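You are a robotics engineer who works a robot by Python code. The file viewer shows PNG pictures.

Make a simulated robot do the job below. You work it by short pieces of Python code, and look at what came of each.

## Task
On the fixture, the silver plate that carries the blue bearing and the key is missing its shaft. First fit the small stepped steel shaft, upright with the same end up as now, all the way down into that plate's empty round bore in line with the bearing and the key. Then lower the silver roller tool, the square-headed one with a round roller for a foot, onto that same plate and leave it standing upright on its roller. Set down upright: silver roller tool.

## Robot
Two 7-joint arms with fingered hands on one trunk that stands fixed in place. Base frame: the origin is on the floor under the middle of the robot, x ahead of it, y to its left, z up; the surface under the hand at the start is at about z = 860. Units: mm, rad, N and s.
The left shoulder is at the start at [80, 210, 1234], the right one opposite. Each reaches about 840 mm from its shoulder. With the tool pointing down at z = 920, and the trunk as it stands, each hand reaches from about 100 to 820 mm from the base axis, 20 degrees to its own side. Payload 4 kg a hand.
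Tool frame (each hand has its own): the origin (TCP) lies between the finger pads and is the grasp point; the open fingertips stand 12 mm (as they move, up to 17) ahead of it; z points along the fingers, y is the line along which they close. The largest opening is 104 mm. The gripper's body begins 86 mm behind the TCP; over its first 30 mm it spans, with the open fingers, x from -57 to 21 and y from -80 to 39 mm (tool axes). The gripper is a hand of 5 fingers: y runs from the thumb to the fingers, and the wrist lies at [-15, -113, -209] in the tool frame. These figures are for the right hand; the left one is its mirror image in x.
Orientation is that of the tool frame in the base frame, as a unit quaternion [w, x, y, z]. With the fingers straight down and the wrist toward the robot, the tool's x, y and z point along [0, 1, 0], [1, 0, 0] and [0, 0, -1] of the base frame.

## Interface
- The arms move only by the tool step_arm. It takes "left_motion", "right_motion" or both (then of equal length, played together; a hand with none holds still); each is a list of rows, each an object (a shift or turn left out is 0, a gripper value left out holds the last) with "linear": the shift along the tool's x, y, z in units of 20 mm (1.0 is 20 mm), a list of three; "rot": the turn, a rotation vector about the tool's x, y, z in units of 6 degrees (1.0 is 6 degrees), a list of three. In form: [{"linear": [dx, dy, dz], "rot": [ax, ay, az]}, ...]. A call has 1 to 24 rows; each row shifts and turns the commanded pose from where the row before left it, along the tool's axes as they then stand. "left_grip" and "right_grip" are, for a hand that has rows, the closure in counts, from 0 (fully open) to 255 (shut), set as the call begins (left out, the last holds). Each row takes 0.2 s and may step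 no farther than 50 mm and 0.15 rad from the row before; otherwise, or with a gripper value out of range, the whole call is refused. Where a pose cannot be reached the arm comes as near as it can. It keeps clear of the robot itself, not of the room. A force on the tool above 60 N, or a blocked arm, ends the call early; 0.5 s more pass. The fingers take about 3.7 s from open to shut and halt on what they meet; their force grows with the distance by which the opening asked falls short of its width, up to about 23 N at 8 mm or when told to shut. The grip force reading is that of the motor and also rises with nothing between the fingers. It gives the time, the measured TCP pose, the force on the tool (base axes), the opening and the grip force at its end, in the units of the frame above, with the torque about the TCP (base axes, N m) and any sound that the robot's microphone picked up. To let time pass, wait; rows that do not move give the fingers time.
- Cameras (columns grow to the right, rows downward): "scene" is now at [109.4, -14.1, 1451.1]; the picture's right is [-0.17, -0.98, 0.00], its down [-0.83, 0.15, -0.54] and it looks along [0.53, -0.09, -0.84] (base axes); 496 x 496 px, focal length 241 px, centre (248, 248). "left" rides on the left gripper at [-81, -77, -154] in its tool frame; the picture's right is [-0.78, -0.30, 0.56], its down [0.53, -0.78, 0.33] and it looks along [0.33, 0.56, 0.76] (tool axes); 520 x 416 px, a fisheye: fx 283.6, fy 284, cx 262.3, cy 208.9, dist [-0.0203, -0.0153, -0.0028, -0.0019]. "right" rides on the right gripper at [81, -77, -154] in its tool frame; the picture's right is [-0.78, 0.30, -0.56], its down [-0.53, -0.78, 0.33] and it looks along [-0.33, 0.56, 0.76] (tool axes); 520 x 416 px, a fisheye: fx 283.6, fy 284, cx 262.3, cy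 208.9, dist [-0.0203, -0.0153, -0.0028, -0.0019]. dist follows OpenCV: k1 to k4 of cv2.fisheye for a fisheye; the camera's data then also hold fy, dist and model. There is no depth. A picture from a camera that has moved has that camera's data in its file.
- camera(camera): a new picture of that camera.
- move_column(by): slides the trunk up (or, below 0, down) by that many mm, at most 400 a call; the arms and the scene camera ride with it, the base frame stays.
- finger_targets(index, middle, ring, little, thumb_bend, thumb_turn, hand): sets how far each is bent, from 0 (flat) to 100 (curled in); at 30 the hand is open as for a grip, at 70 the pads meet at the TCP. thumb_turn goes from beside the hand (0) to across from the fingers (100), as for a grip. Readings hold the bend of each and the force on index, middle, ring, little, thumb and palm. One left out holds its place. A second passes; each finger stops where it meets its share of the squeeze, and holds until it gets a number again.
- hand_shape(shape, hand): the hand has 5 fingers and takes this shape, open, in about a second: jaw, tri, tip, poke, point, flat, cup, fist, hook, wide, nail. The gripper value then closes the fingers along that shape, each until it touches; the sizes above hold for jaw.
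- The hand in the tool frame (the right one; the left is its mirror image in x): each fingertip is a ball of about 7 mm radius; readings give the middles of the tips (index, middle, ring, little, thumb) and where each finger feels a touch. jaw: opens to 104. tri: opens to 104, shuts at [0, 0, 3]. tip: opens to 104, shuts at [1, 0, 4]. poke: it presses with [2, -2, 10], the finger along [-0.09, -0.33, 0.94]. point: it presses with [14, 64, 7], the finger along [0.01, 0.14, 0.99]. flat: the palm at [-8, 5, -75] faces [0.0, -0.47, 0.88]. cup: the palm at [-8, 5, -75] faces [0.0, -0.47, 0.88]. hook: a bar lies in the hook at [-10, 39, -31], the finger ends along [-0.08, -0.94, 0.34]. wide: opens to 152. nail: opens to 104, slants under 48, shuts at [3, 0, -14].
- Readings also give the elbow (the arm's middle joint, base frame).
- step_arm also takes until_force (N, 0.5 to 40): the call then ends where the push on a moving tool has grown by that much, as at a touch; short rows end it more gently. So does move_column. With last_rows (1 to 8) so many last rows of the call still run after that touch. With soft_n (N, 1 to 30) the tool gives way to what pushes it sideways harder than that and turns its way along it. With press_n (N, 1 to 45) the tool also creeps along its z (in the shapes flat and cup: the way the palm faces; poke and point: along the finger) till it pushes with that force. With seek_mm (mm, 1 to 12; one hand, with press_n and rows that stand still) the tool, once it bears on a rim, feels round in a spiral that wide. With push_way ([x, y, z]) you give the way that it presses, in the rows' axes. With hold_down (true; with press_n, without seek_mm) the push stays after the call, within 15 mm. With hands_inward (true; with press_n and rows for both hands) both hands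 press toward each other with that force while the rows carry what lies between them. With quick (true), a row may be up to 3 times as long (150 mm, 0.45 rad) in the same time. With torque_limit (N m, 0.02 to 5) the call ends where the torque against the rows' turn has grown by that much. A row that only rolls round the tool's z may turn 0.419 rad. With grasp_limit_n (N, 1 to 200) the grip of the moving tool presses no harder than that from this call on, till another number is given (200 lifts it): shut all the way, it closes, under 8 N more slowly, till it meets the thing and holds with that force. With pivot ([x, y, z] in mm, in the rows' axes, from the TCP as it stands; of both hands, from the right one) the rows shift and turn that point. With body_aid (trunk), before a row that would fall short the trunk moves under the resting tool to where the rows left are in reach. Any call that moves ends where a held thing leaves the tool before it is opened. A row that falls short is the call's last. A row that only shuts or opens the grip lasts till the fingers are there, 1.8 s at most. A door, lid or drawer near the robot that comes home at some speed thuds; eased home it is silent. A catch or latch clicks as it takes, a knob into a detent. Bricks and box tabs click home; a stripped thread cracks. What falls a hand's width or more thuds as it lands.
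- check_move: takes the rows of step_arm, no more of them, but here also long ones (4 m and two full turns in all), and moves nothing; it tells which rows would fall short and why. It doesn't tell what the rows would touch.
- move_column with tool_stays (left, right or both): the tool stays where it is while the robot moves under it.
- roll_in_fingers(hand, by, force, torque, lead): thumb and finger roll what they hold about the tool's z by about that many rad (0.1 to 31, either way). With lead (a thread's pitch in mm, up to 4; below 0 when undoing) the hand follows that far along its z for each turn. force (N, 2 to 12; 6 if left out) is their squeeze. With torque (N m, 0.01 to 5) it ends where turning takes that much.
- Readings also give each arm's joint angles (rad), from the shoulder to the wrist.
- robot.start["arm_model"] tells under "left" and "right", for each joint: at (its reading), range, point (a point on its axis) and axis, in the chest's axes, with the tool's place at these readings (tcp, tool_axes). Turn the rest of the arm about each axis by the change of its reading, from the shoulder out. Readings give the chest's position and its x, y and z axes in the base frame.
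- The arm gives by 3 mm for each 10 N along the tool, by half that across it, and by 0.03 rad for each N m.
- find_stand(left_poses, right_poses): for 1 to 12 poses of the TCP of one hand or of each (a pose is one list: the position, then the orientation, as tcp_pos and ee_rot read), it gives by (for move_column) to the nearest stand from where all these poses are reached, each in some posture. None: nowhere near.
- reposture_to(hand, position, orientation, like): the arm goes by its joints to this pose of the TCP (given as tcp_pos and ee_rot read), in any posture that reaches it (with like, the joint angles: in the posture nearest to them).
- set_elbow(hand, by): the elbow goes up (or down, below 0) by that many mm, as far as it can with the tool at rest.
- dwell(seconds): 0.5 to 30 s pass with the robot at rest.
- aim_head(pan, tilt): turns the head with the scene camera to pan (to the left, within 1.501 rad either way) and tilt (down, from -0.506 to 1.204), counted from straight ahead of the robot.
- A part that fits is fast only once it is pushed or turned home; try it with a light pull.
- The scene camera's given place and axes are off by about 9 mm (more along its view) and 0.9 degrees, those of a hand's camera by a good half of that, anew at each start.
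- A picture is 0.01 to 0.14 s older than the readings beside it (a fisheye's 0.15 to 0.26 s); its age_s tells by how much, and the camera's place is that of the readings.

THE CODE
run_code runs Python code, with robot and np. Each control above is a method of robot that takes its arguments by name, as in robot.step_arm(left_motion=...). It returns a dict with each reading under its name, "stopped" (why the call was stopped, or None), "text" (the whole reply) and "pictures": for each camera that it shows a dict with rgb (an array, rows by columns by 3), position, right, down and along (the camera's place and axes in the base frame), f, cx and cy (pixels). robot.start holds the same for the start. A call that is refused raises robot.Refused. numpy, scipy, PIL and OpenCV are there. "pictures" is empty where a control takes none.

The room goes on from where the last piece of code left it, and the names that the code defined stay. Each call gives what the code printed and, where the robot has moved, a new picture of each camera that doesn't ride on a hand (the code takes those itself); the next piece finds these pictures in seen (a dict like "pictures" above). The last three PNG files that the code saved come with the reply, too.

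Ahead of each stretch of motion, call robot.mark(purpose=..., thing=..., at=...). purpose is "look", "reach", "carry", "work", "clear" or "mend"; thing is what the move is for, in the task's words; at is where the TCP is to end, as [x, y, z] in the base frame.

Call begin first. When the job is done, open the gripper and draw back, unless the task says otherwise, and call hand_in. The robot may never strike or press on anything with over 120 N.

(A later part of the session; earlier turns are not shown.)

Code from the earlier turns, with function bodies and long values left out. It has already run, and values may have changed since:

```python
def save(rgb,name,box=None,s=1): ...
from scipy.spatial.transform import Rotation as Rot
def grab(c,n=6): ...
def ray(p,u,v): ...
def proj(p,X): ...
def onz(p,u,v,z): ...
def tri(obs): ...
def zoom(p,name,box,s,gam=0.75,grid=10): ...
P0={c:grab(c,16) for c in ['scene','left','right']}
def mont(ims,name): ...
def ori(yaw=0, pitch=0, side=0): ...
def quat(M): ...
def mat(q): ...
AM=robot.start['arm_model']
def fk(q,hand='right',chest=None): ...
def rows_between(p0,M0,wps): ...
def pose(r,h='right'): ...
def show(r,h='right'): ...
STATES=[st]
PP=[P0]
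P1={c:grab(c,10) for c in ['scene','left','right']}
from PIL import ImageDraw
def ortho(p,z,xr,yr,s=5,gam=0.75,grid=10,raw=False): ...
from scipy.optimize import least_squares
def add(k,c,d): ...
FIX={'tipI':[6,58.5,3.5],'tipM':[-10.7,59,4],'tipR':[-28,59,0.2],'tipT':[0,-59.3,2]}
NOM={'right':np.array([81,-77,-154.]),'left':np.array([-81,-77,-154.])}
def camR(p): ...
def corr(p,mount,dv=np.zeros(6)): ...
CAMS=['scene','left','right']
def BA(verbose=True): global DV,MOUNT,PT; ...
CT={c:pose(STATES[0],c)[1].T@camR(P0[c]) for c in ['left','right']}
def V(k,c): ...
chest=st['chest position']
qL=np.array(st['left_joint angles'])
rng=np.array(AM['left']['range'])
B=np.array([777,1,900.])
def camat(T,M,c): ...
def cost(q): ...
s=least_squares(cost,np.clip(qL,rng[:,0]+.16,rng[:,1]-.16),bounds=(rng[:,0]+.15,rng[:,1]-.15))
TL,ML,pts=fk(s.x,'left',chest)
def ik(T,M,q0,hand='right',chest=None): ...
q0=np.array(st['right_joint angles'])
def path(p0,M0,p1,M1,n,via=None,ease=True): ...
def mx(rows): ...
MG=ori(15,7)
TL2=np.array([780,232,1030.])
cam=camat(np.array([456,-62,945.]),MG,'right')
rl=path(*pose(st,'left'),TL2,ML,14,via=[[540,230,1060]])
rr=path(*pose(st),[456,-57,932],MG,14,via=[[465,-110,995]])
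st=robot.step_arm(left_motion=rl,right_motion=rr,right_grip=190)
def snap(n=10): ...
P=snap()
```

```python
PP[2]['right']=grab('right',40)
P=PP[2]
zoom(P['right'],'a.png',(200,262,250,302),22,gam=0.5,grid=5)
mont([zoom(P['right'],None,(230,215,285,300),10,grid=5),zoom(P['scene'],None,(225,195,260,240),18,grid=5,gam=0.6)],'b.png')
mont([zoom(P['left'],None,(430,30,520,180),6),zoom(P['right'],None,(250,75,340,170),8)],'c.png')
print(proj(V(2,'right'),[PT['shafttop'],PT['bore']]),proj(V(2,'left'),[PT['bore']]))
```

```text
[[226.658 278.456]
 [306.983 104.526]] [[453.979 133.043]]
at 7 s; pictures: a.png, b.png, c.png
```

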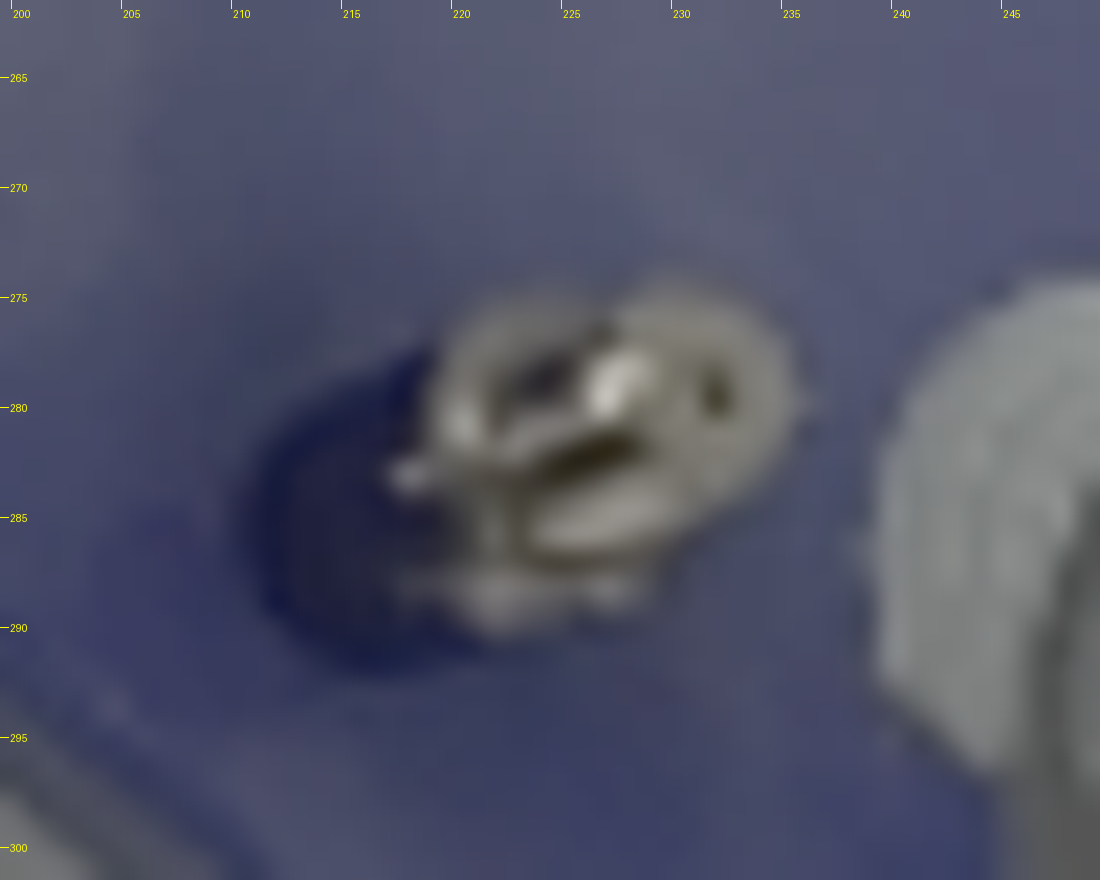

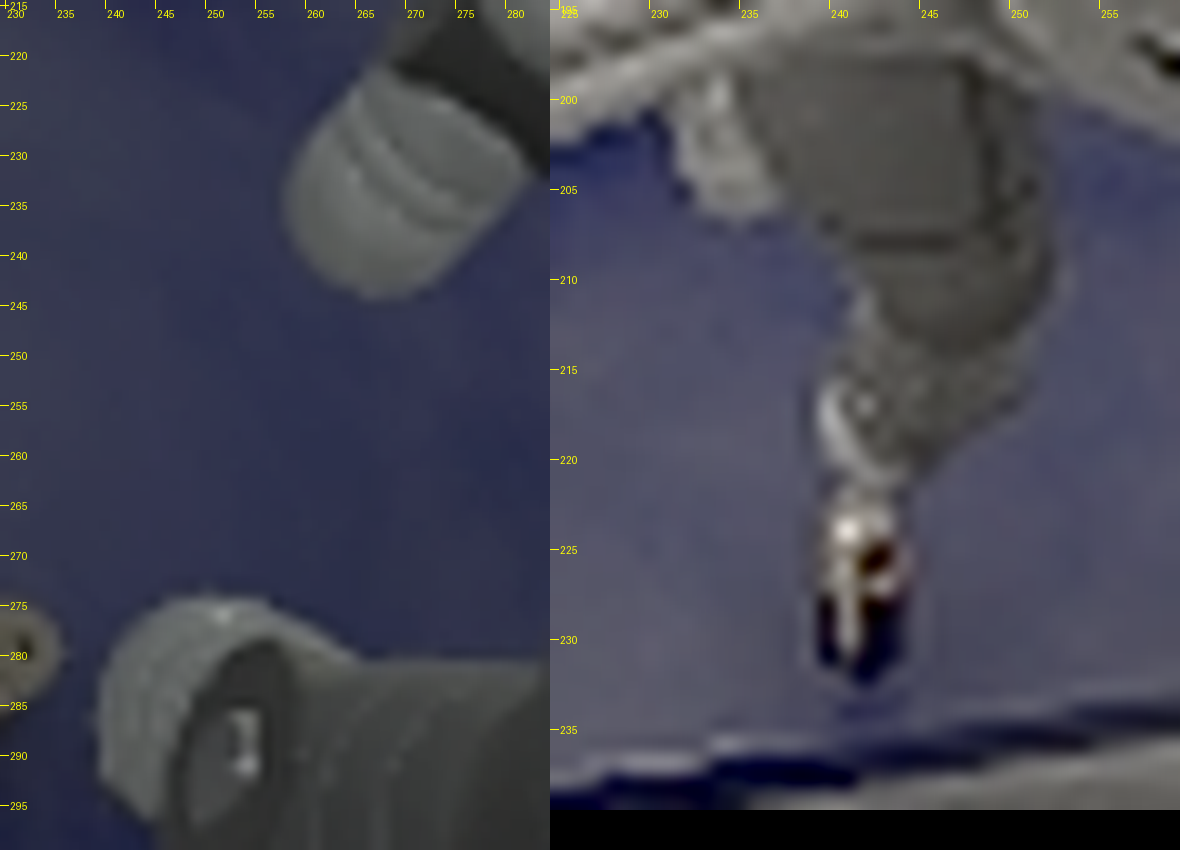

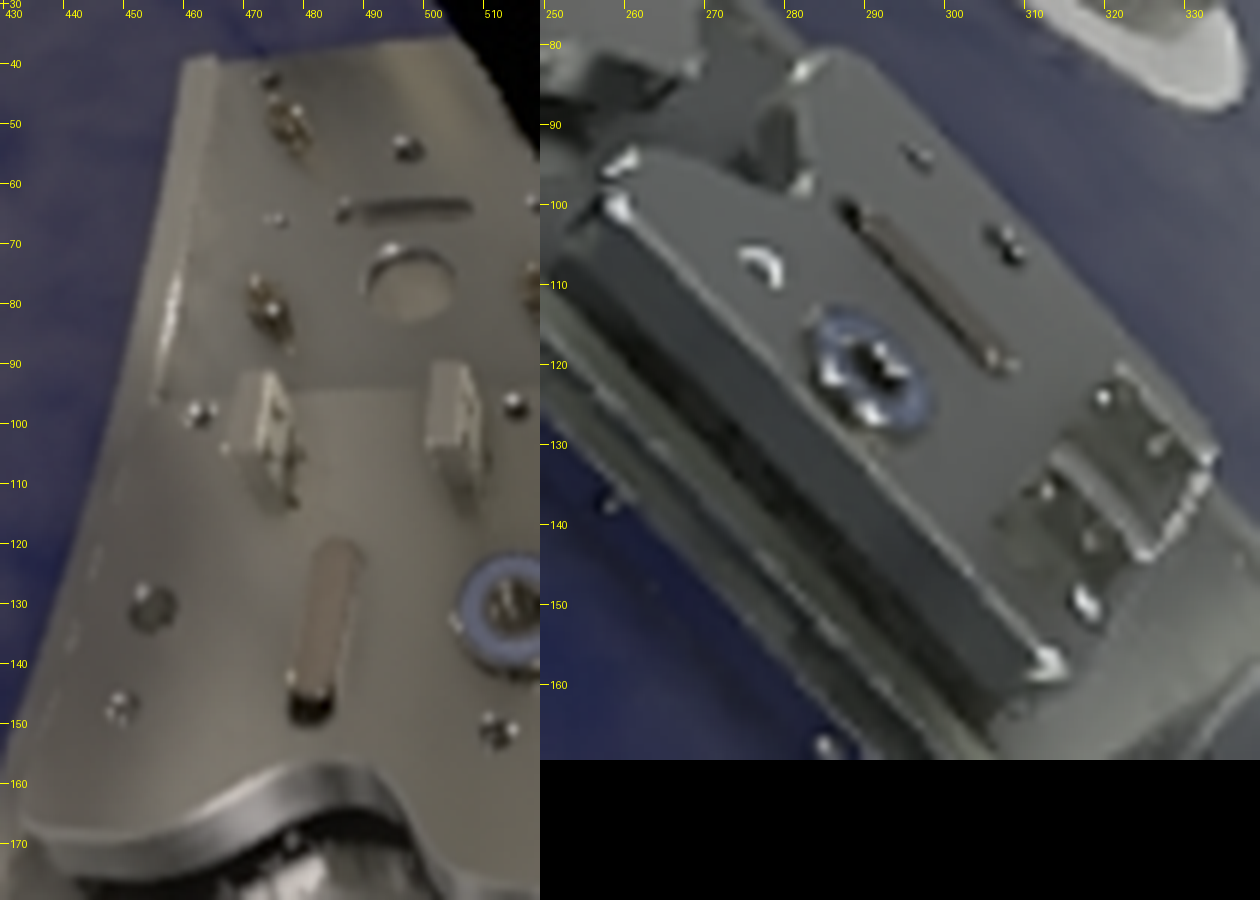

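```python
add(2,'left',dict(f1=(474.4,42.5),f3=(497.4,54),f5=(475.4,66),h3=(462.8,98.4),h4=(515.2,97),bore=(454.8,130.8),h1=(449.6,147.5),h2=(512.4,151.4),bearing=(515.3,130.6)))
add(2,'right',dict(bore=(307.6,105.3),h1=(296.7,94),h2=(276.9,108),bearing=(291,120.3),shafttop=(231,279.3),tipI2=(267.8,234.4),tipT2=(250.3,285.3)))
add(2,'scene',dict(shafttop=(241.6,223)))
FIX['tipI2']=[0,19.8,4.4];FIX['tipT2']=[0.2,-21.1,3.2]
BA()
def overlay(p,name,box,s,curves,gam=0.6,grid=5):
    im=zoom(p,None,box,s,gam,grid);d=ImageDraw.Draw(im)
    for c,col in curves:
        uv=(proj(p,c)-np.array(box[:2])+.5)*s
        for u,v in uv: d.ellipse([u-1,v-1,u+1,v+1],fill=col)
    if name: im.save(name)
    return im
def circ(c,r,ax=(0,0,1),n=48):
    ax=np.array(ax,float);ax/=np.linalg.norm(ax);e1=np.cross(ax,[0,1,0]);e1/=np.linalg.norm(e1);e2=np.cross(ax,e1)
    a=np.linspace(0,2*np.pi,n,endpoint=False)[:,None];return np.array(c)+r*(np.cos(a)*e1+np.sin(a)*e2)
T=PT['shafttop']
cv=[(circ(T,4),'red'),(circ(T-[0,0,10],6),'lime'),(circ(T-[0,0,22],6),'cyan')]
mont([overlay(V(2,'right'),None,(203,268,243,298),18,cv),overlay(V(1,'left'),None,(447,222,472,252),18,cv),overlay(V(1,'scene'),None,(232,212,252,242),18,cv)],'a.png')
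cv=[(circ(PT['bore'],6),'red')]
mont([overlay(V(2,'left'),None,(443,119,467,143),18,cv),overlay(V(2,'right'),None,(296,93,320,117),18,cv),overlay(V(1,'right'),None,(122,3,146,27),18,cv)],'b.png')
```

```text
cost 94.36656442594312 309
scene [-1.15   3.736 14.865] [-0.006 -0.065  0.577] sd [1.928 2.037 2.409] [0.188 0.171 0.157]
left [ 2.908 -6.133 -0.905] [-0.102 -0.217 -0.617] sd [1.372 1.163 1.419] [0.13  0.144 0.141]
right [-0.663  0.873 -3.765] [-0.305  0.083 -0.096] sd [0.552 0.749 1.3  ] [0.169 0.118 0.12 ]
bearing [688.3  -2.  894.4] [1.1 1.  1.3]
bore [774.1  -1.9 891.6] [1.2 1.1 1.3]
c1 [ 642.2 -241.4  866.8] [1.2 1.  1.7]
f1 [ 779.8 -225.8  871. ] [1.2 1.1 1.4]
f2 [ 671.9 -225.3  871.1] [1.  1.  1.4]
f3 [ 729.6 -181.7  871. ] [1.1 1.  1.4]
f4 [ 687.7 -154.7  871. ] [1.  1.  1.4]
f5 [ 772.8 -154.7  871. ] [1.2 1.1 1.4]
h1 [773.8  23.5 891.6] [1.2 1.1 1.3]
h2 [690.7  23.3 891.6] [1.1 1.  1.3]
h3 [773.6 -57.6 891.6] [1.1 1.1 1.3]
h4 [691.2 -57.5 891.7] [1.  1.  1.3]
shafttop [454.8 -58.2 884.6] [1.  0.8 1.4]
tooltop [ 576.7 -188.8  907.2] [1.  0.8 1.5]
res (0, 'right', 'h4') [ 1.063 -0.379]
res (0, 'scene', 'f5') [-0.795 -0.315]
res (1, 'right', 'h3') [-0.014 -0.803]
res (1, 'right', 'tipM') [-0.487 -0.861]
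res (1, 'right', 'tipT') [0.884 0.304]
res (1, 'scene', 'h3') [ 0.832 -0.462]
at 7 s; pictures: a.png, b.png
```

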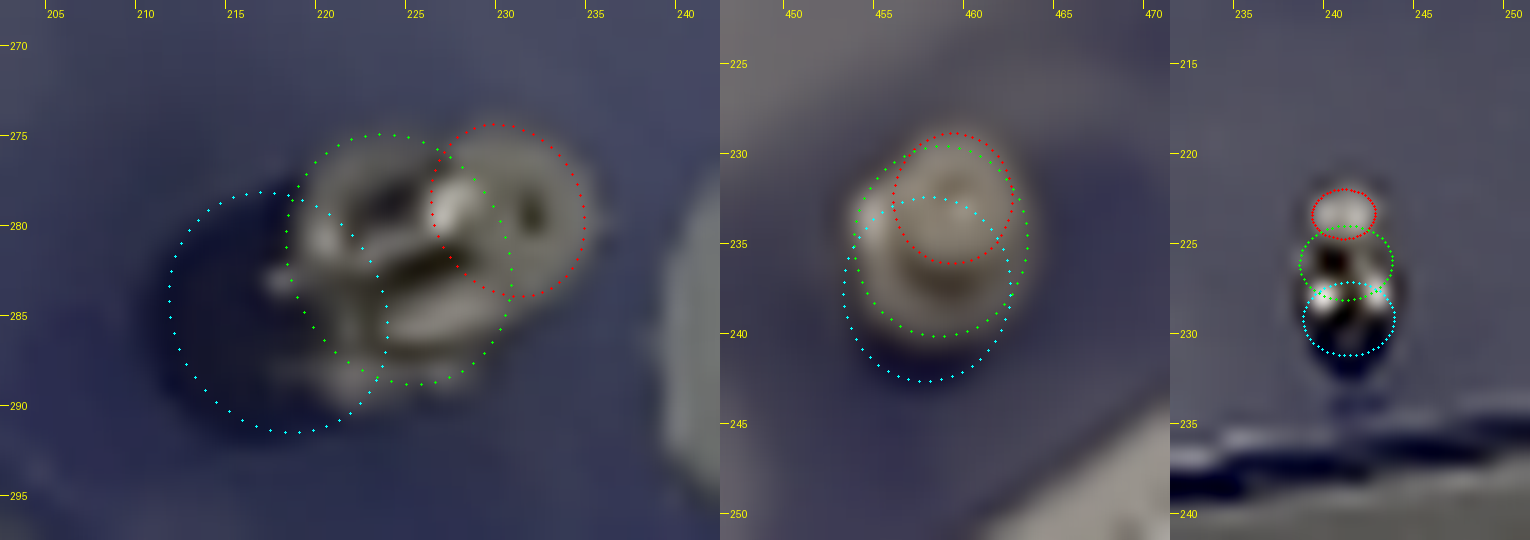

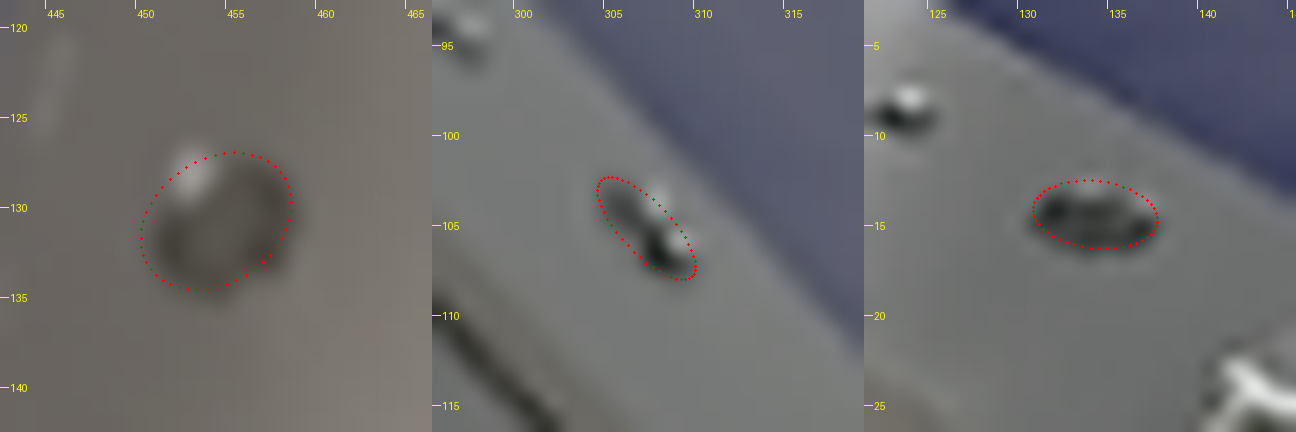

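```python
def est(k,c='right'):
    dv=DV.get((k,c))
    p=PP[k][c]
    if dv is None:
        M=camR(p)@CT[c].T; return (p['position']-M@NOM[c]+pose(STATES[k],c)[0])/2,M
    M=Rot.from_rotvec(dv[3:]).as_matrix()@camR(p)@CT[c].T
    return p['position']+dv[:3]-M@NOM[c],M
p,M=est(2);print(p,np.degrees(Rot.from_matrix(M.T@MG).as_rotvec()))
PIN=np.array([0.4,-0.7,3.8])
tgt=PT['shafttop']-[0,0,3.5]-MG@PIN;print(tgt)
robot.mark(purpose='reach',thing='small stepped steel shaft',at=[float(x) for x in tgt])
st=robot.step_arm(right_motion=path(p,MG,tgt,MG,6,via=[tgt+[0,0,25]]),right_grip=205)
show(st);P=snap(20)
v=V(3,'right');T=PT['shafttop'];p,M=est(3);print(p,M.T@(T-p))
cv=[(circ(T,4),'red'),(circ(T-[0,0,10],6),'lime'),(circ(T-[0,0,25],6),'cyan')]
overlay(v,'a.png',(225,230,285,290),16,cv)
zoom(v,'b.png',(225,230,285,290),16,gam=0.6,grid=5)
```

```text
[457.047 -54.175 931.519] [ 0.149  0.008 -0.054]
[455.118 -58.562 884.981]
t 8.7 stopped None
  tcp_pos [453.9, -60.2, 883.9]
  ee_rot [0.036, 0.606, 0.793, 0.048]
  ft_force [-0.5, 0.3, 0.3]
  wrist_torque [0.02, 0.02, 0.0]
  grip_width 21.5
  grasp_force 0.0
  bend [62.0, 93.0, 95.0, 96.0, 62.0, 100.0]
  finger forces [0.1, 0.0, 0.0, 0.0, 0.1, 0.0]
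  fingertips [[0.4, 16.1, 3.4], [-8.6, -4.2, -47.1], [-24.6, -6.8, -55.2], [-36.8, -8.3, -60.4], [-0.3, -17.5, 3.6]]
  joint angles [0.646, 0.99, -1.375, 2.103, 0.483, -1.55, 0.897]
  elbow [266.8, -373.4, 946.5]
  chest [3.1, -0.6, 1113.7]
view 3
[453.613 -59.918 884.06 ] [ 1.32   1.63  -0.365]
at 9 s; pictures: scene, a.png, b.png
```

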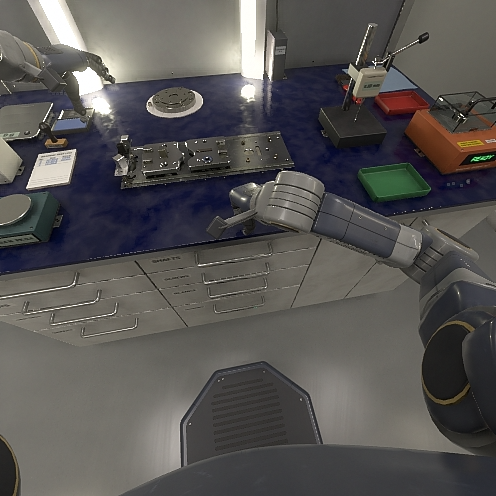

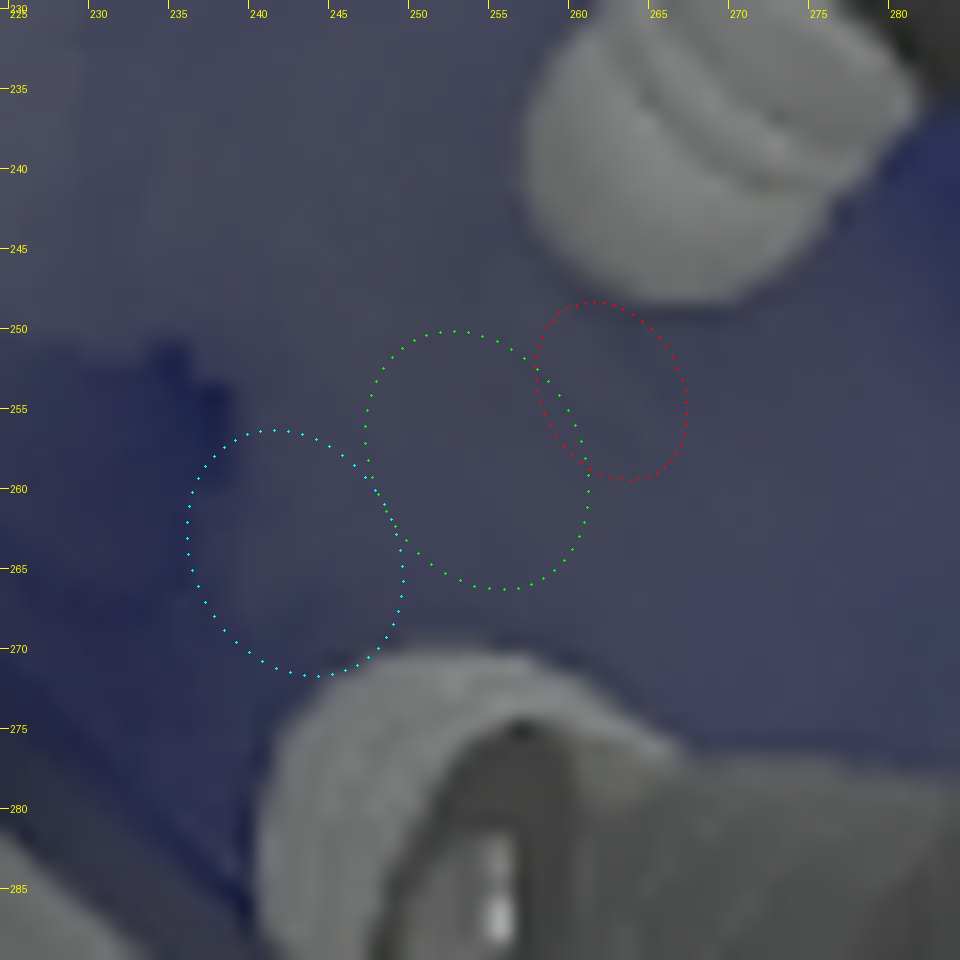

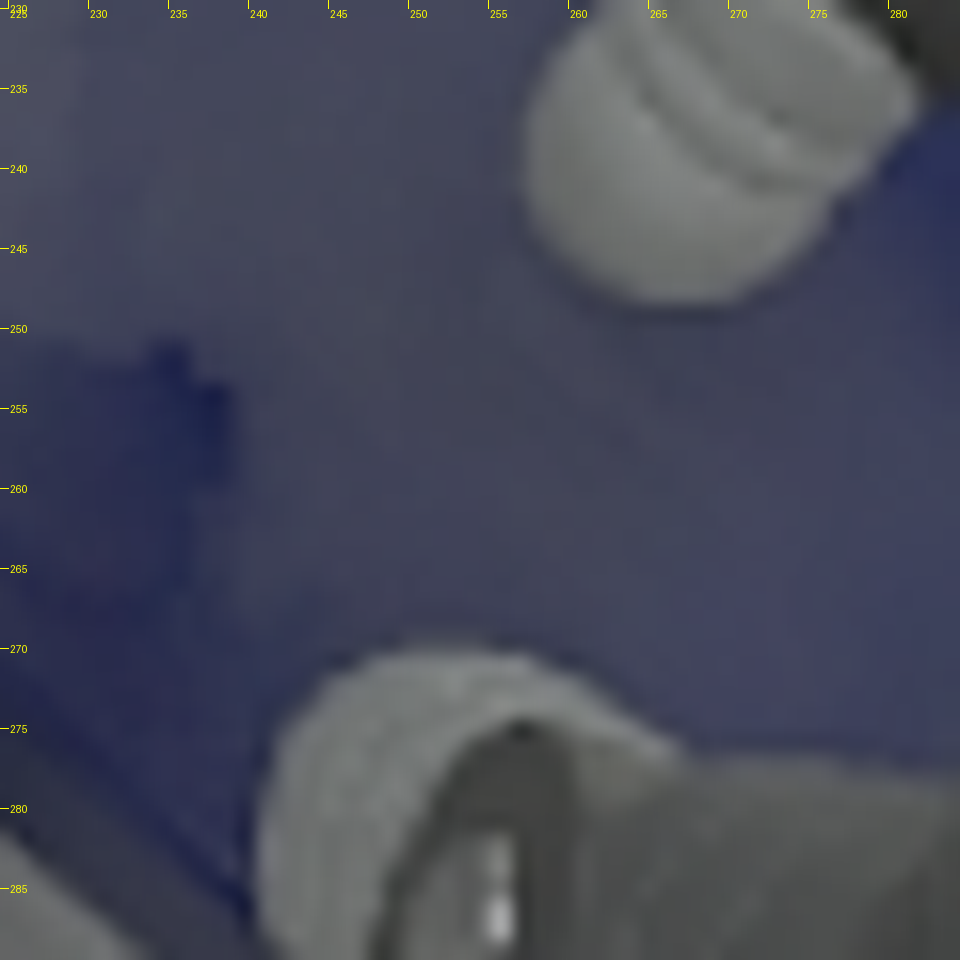

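```python
print(st['text'])
P=PP[3]
zoom(P['right'],'a.png',(0,0,520,416),2.5,gam=0.6,grid=50)
zoom(P['scene'],'b.png',(120,150,400,480),3.5,gam=0.8,grid=50)
```

```text
time: 8.7
left_tcp_pos: [777.7, 231.2, 1033.4]
left_ee_rot: [0.117, 0.869, 0.448, 0.176]
left_ft_force: [0.2, 0.9, 0.7]
left_wrist_torque: [0.02, -0.03, 0.0]
left_grip_width: 103.7
left_grasp_force: 0.2
left_shape: jaw
left_bend: [30.0, 30.0, 30.0, 30.0, 30.0, 97.0]
left_finger forces: [0.1, 0.0, 0.1, 0.1, 0.0, 0.0]
left_fingertips: [[-6.1, 57.6, 3.4], [10.9, 59.2, 3.8], [27.6, 59.7, 0.2], [42.9, 57.2, -19.7], [0.5, -59.0, 1.7]]
left_joint angles: [0.487, 1.484, -0.915, 0.721, 1.374, -0.937, -0.653]
left_elbow: [336.4, 362.2, 1075.5]
right_tcp_pos: [453.9, -60.2, 883.9]
right_ee_rot: [0.036, 0.606, 0.793, 0.048]
right_ft_force: [-0.5, 0.3, 0.3]
right_wrist_torque: [0.02, 0.02, 0.0]
right_grip_width: 21.5
right_grasp_force: 0.0
right_shape: tip
right_bend: [62.0, 93.0, 95.0, 96.0, 62.0, 100.0]
right_finger forces: [0.1, 0.0, 0.0, 0.0, 0.1, 0.0]
right_fingertips: [[0.4, 16.1, 3.4], [-8.6, -4.2, -47.1], [-24.6, -6.8, -55.2], [-36.8, -8.3, -60.4], [-0.3, -17.5, 3.6]]
right_joint angles: [0.646, 0.99, -1.375, 2.103, 0.483, -1.55, 0.897]
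right_elbow: [266.8, -373.4, 946.5]
right joints allow a turn about the tool's z of: [1.745, -3.84]
trunk travel left (down, up): [-489.0, 351.0]
chest position: [3.1, -0.6, 1113.7]
chest axes: [[1.0, 0.0, -0.0031], [0.0, 1.0, -0.0003], [0.0031, 0.0003, 1.0]]
head pan, tilt: [-0.176, 0.998]
at 9 s; pictures: a.png, b.png
```

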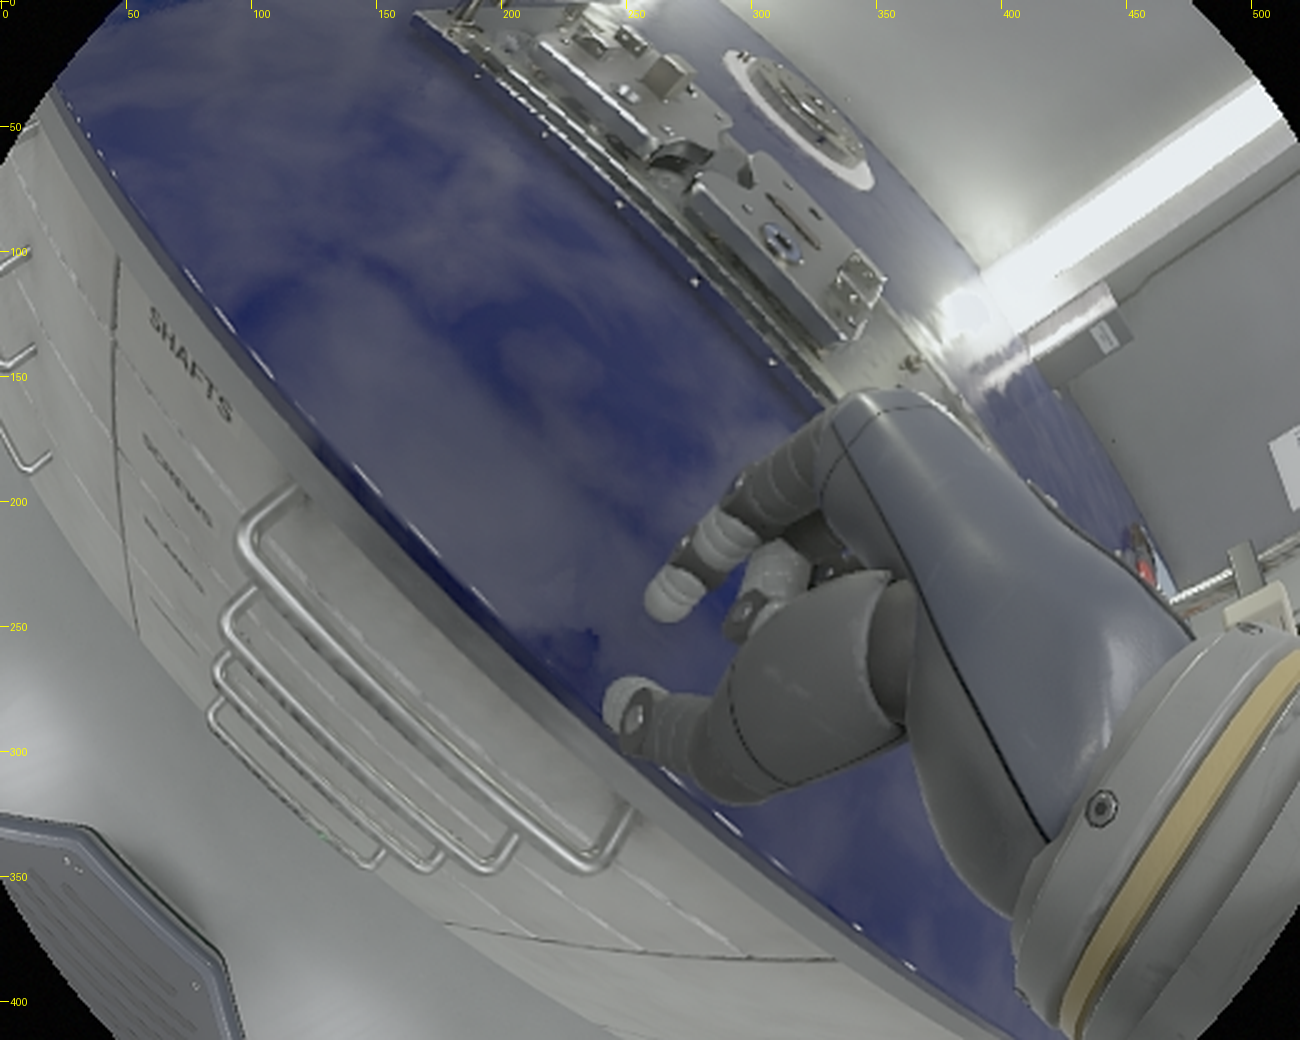

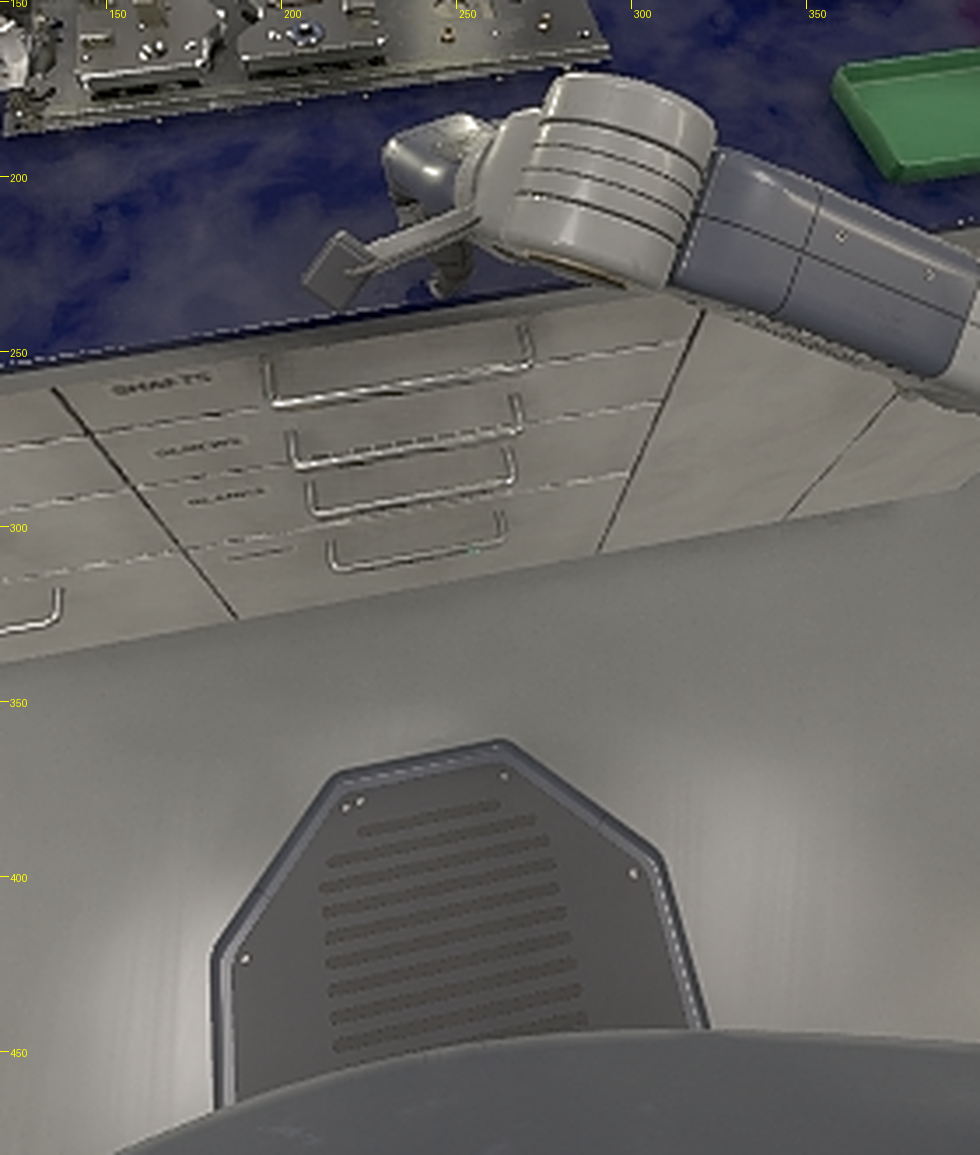

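```python
PP[3]['scene']=grab('scene',10)
xr,yr=(400,680),(-300,80)
mont([ortho(V(3,'right'),860,xr,yr,2.2,gam=0.6,grid=20),ortho(V(3,'scene'),860,xr,yr,2.2,gam=0.6,grid=20)],'a.png')
d=np.abs(PP[3]['scene']['rgb']-PP[2]['scene']['rgb']).max(2)
save(np.clip(d*4,0,255),'b.png',None,2)
mont([zoom(PP[3]['scene'],None,(220,190,290,250),11,gam=0.6),zoom(PP[3]['right'],None,(220,200,380,360),5,gam=0.5)],'c.png')
```

```text
at 9 s; pictures: a.png, b.png, c.png
```

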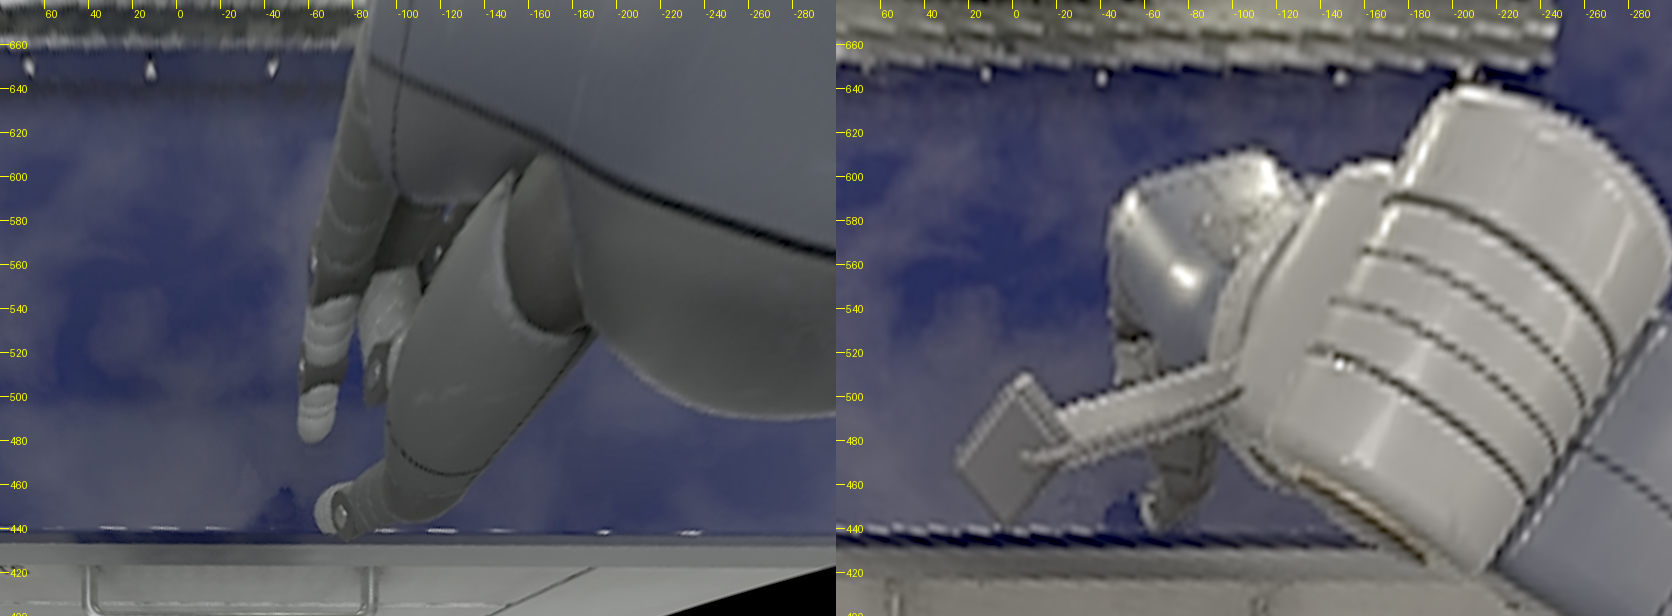

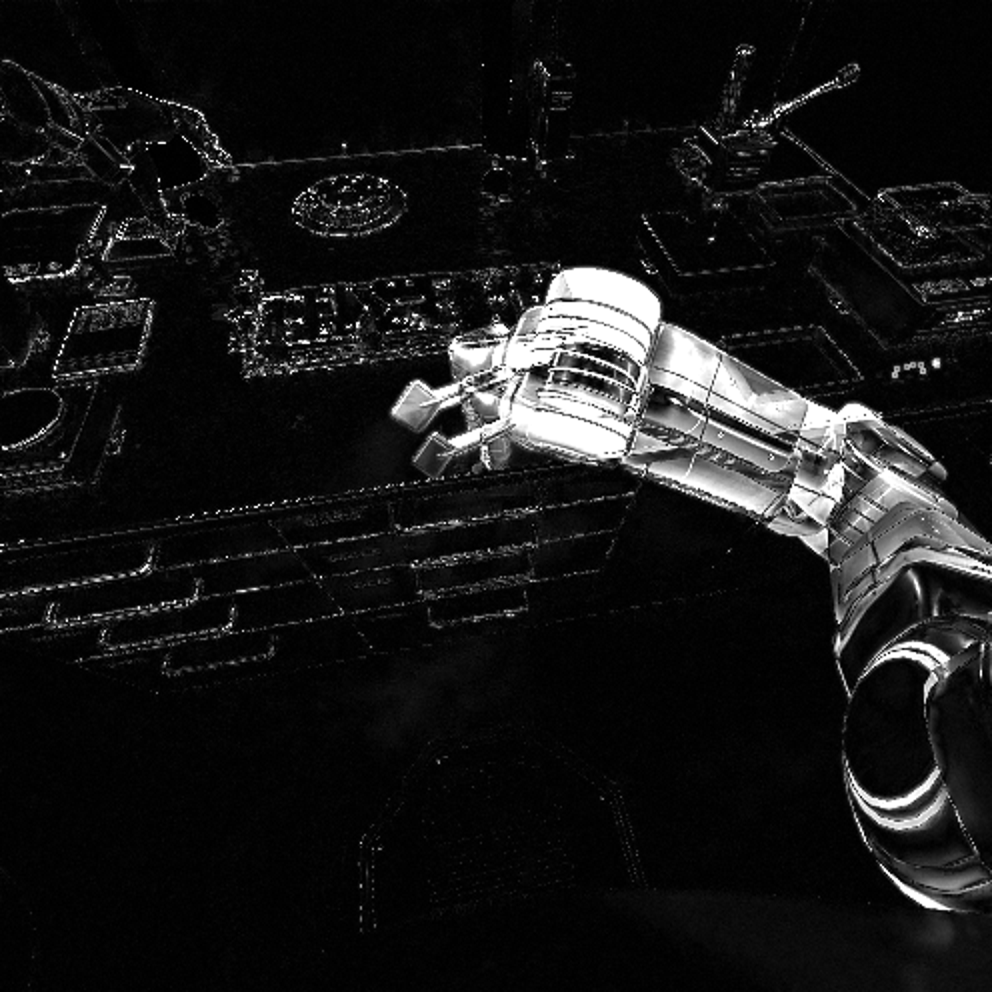

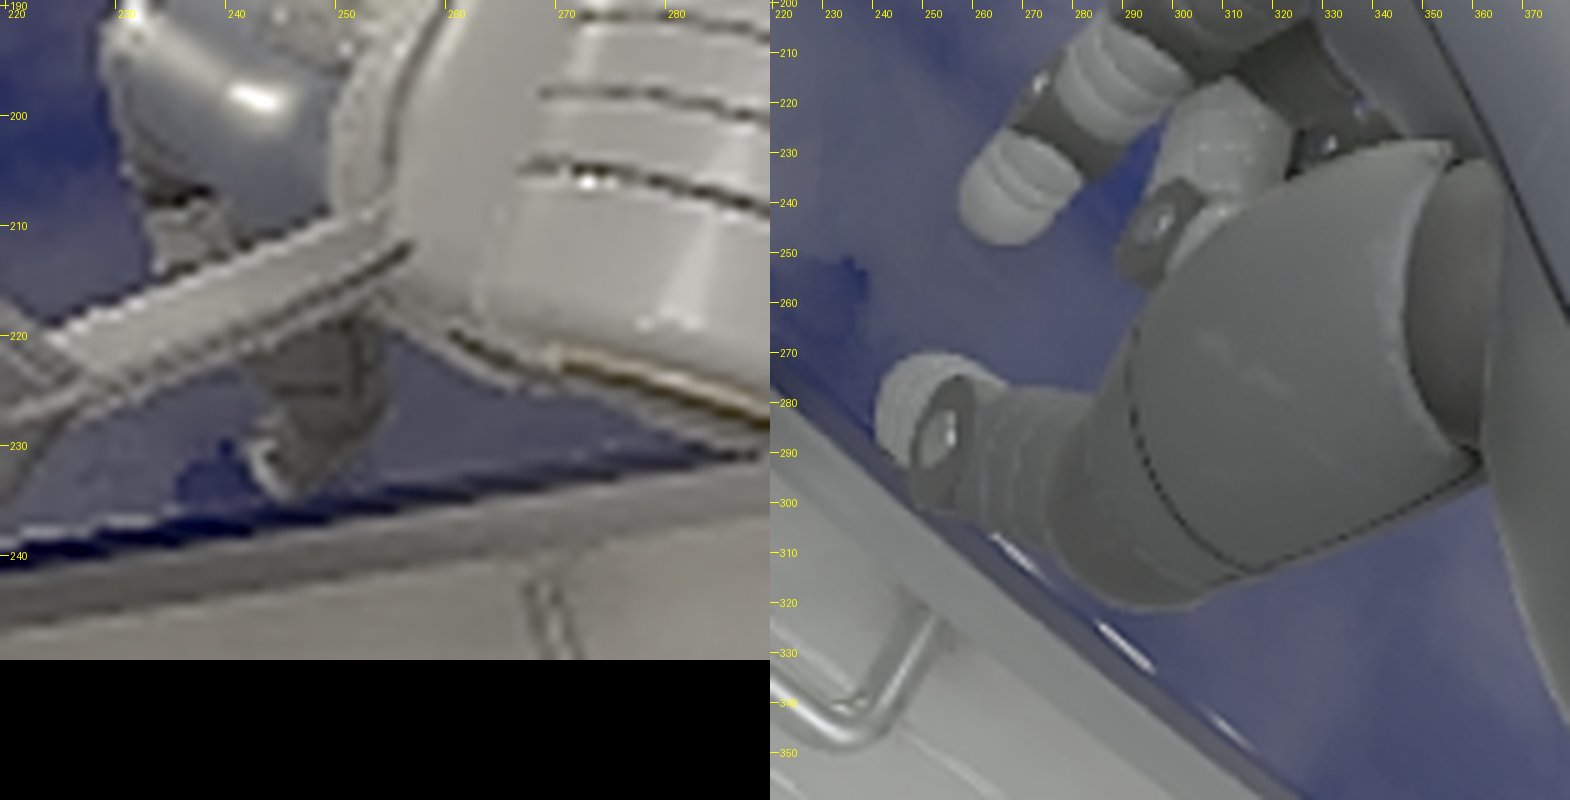

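```python
p,M=est(3)
tgt=p+[0,0,65]
robot.mark(purpose='mend',thing='small stepped steel shaft',at=[float(x) for x in tgt])
st=robot.step_arm(right_motion=path(p,MG,tgt,MG,6))
show(st);print([l for l in st['text'].split('\n') if not l.startswith(('left_','right_'))])
P=snap(20)
zoom(P['right'],'a.png',(0,0,520,416),2.5,gam=0.6,grid=50)
zoom(P['scene'],'b.png',(180,130,360,270),6,gam=0.7,grid=20)
```

```text
t 10.2 stopped None
  tcp_pos [455.6, -61.1, 950.6]
  ee_rot [0.037, 0.606, 0.793, 0.049]
  ft_force [-0.2, 0.9, 1.1]
  wrist_torque [0.0, 0.0, 0.0]
  grip_width 21.5
  grasp_force 0.1
  bend [62.0, 93.0, 95.0, 96.0, 62.0, 100.0]
  finger forces [0.0, 0.0, 0.0, 0.0, 0.0, 0.0]
  fingertips [[0.5, 17.1, 3.4], [-8.6, -4.2, -47.1], [-24.6, -6.8, -55.2], [-36.8, -8.3, -60.4], [-0.3, -17.5, 3.6]]
  joint angles [0.545, 1.157, -1.157, 2.101, 0.684, -1.705, 0.906]
  elbow [303.2, -365.0, 984.8]
  chest [2.6, 0.4, 1114.3]
['time: 10.2', "right joints allow a turn about the tool's z of: [1.92, -3.84]", 'trunk travel left (down, up): [-489.0, 351.0]', 'chest position: [2.6, 0.4, 1114.3]', 'chest axes: [[1.0, 0.0, -0.0032], [0.0, 1.0, -0.0004], [0.0032, 0.0004, 1.0]]', 'head pan, tilt: [-0.176, 0.998]']
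view 4
at 10 s; pictures: scene, a.png, b.png
```

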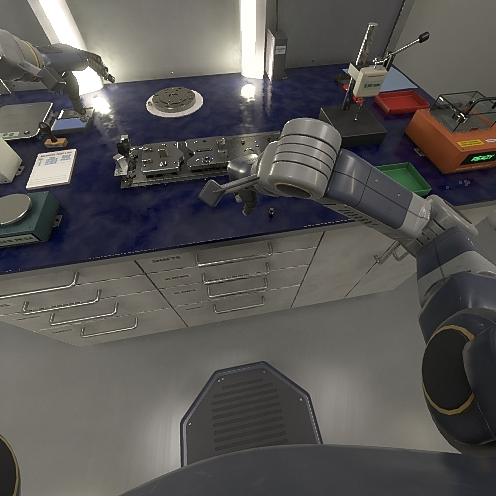

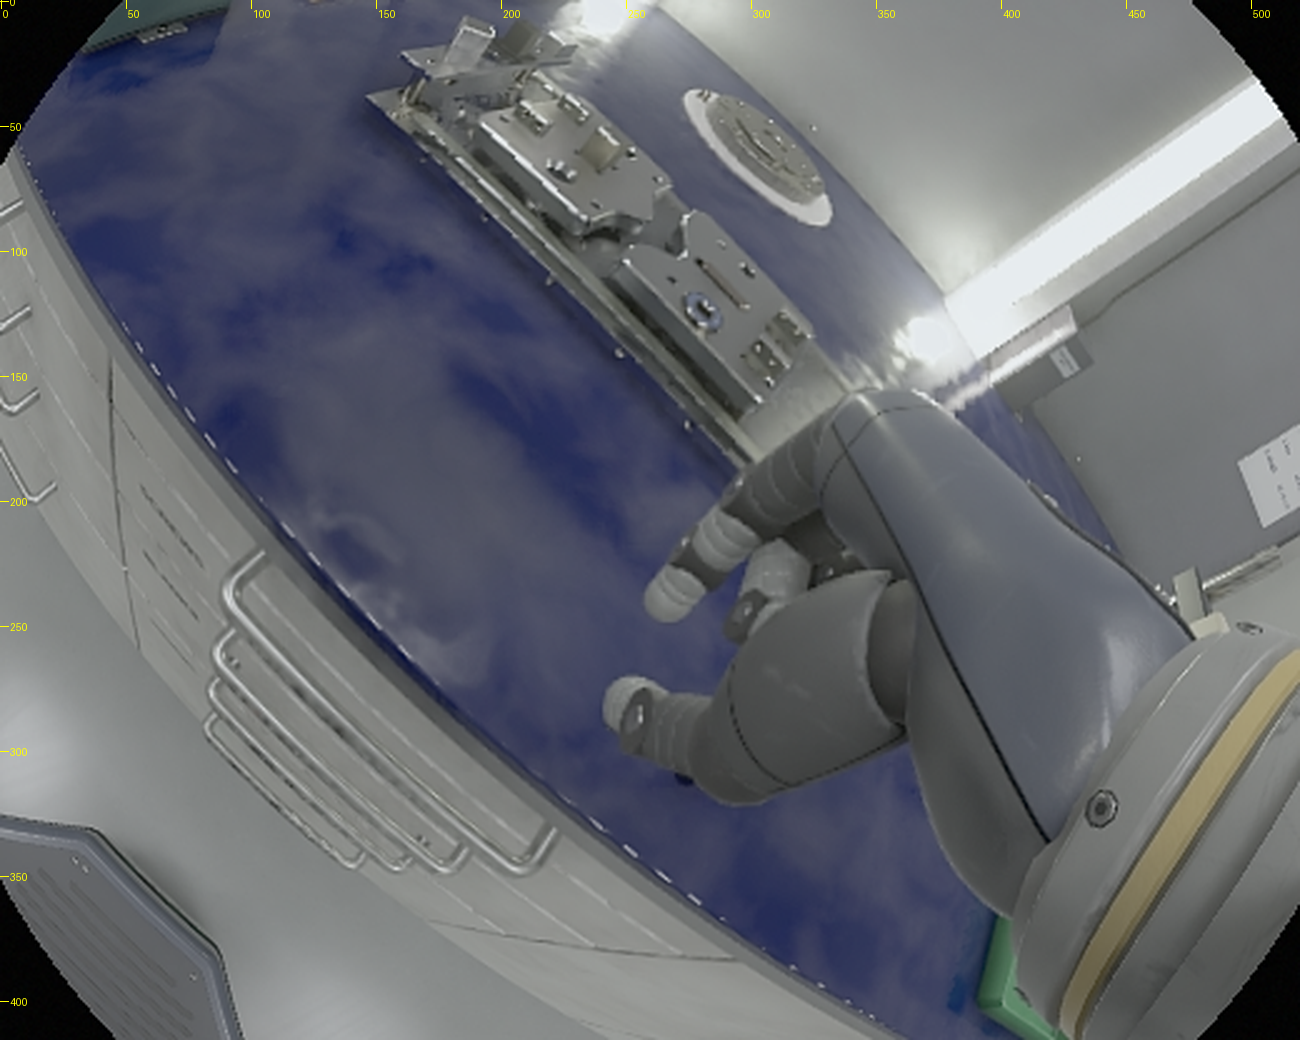

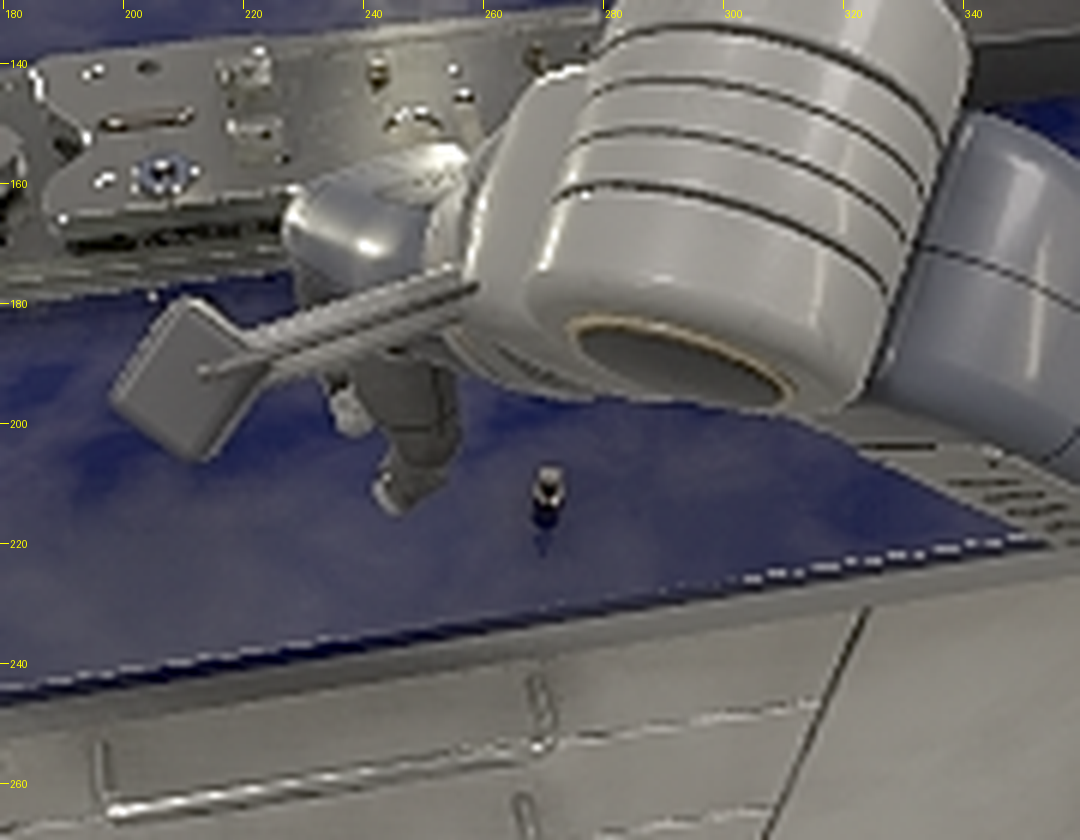

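```python
PP[4]['scene']=grab('scene',10)
v=V(4,'scene')
T=onz(v,270.9,208.5,884.6);print(T)
cv=[(circ(T,4),'red'),(circ(T-[0,0,10],6),'lime'),(circ(T-[0,0,25],6),'cyan')]
mont([overlay(v,None,(259,200,283,224),20,cv),zoom(v,None,(259,200,283,224),20,grid=5),overlay(V(4,'right'),None,(260,290,295,320),16,cv)],'a.png')
```

```text
[ 485.195 -134.172  884.6  ]
at 10 s; pictures: a.png
```

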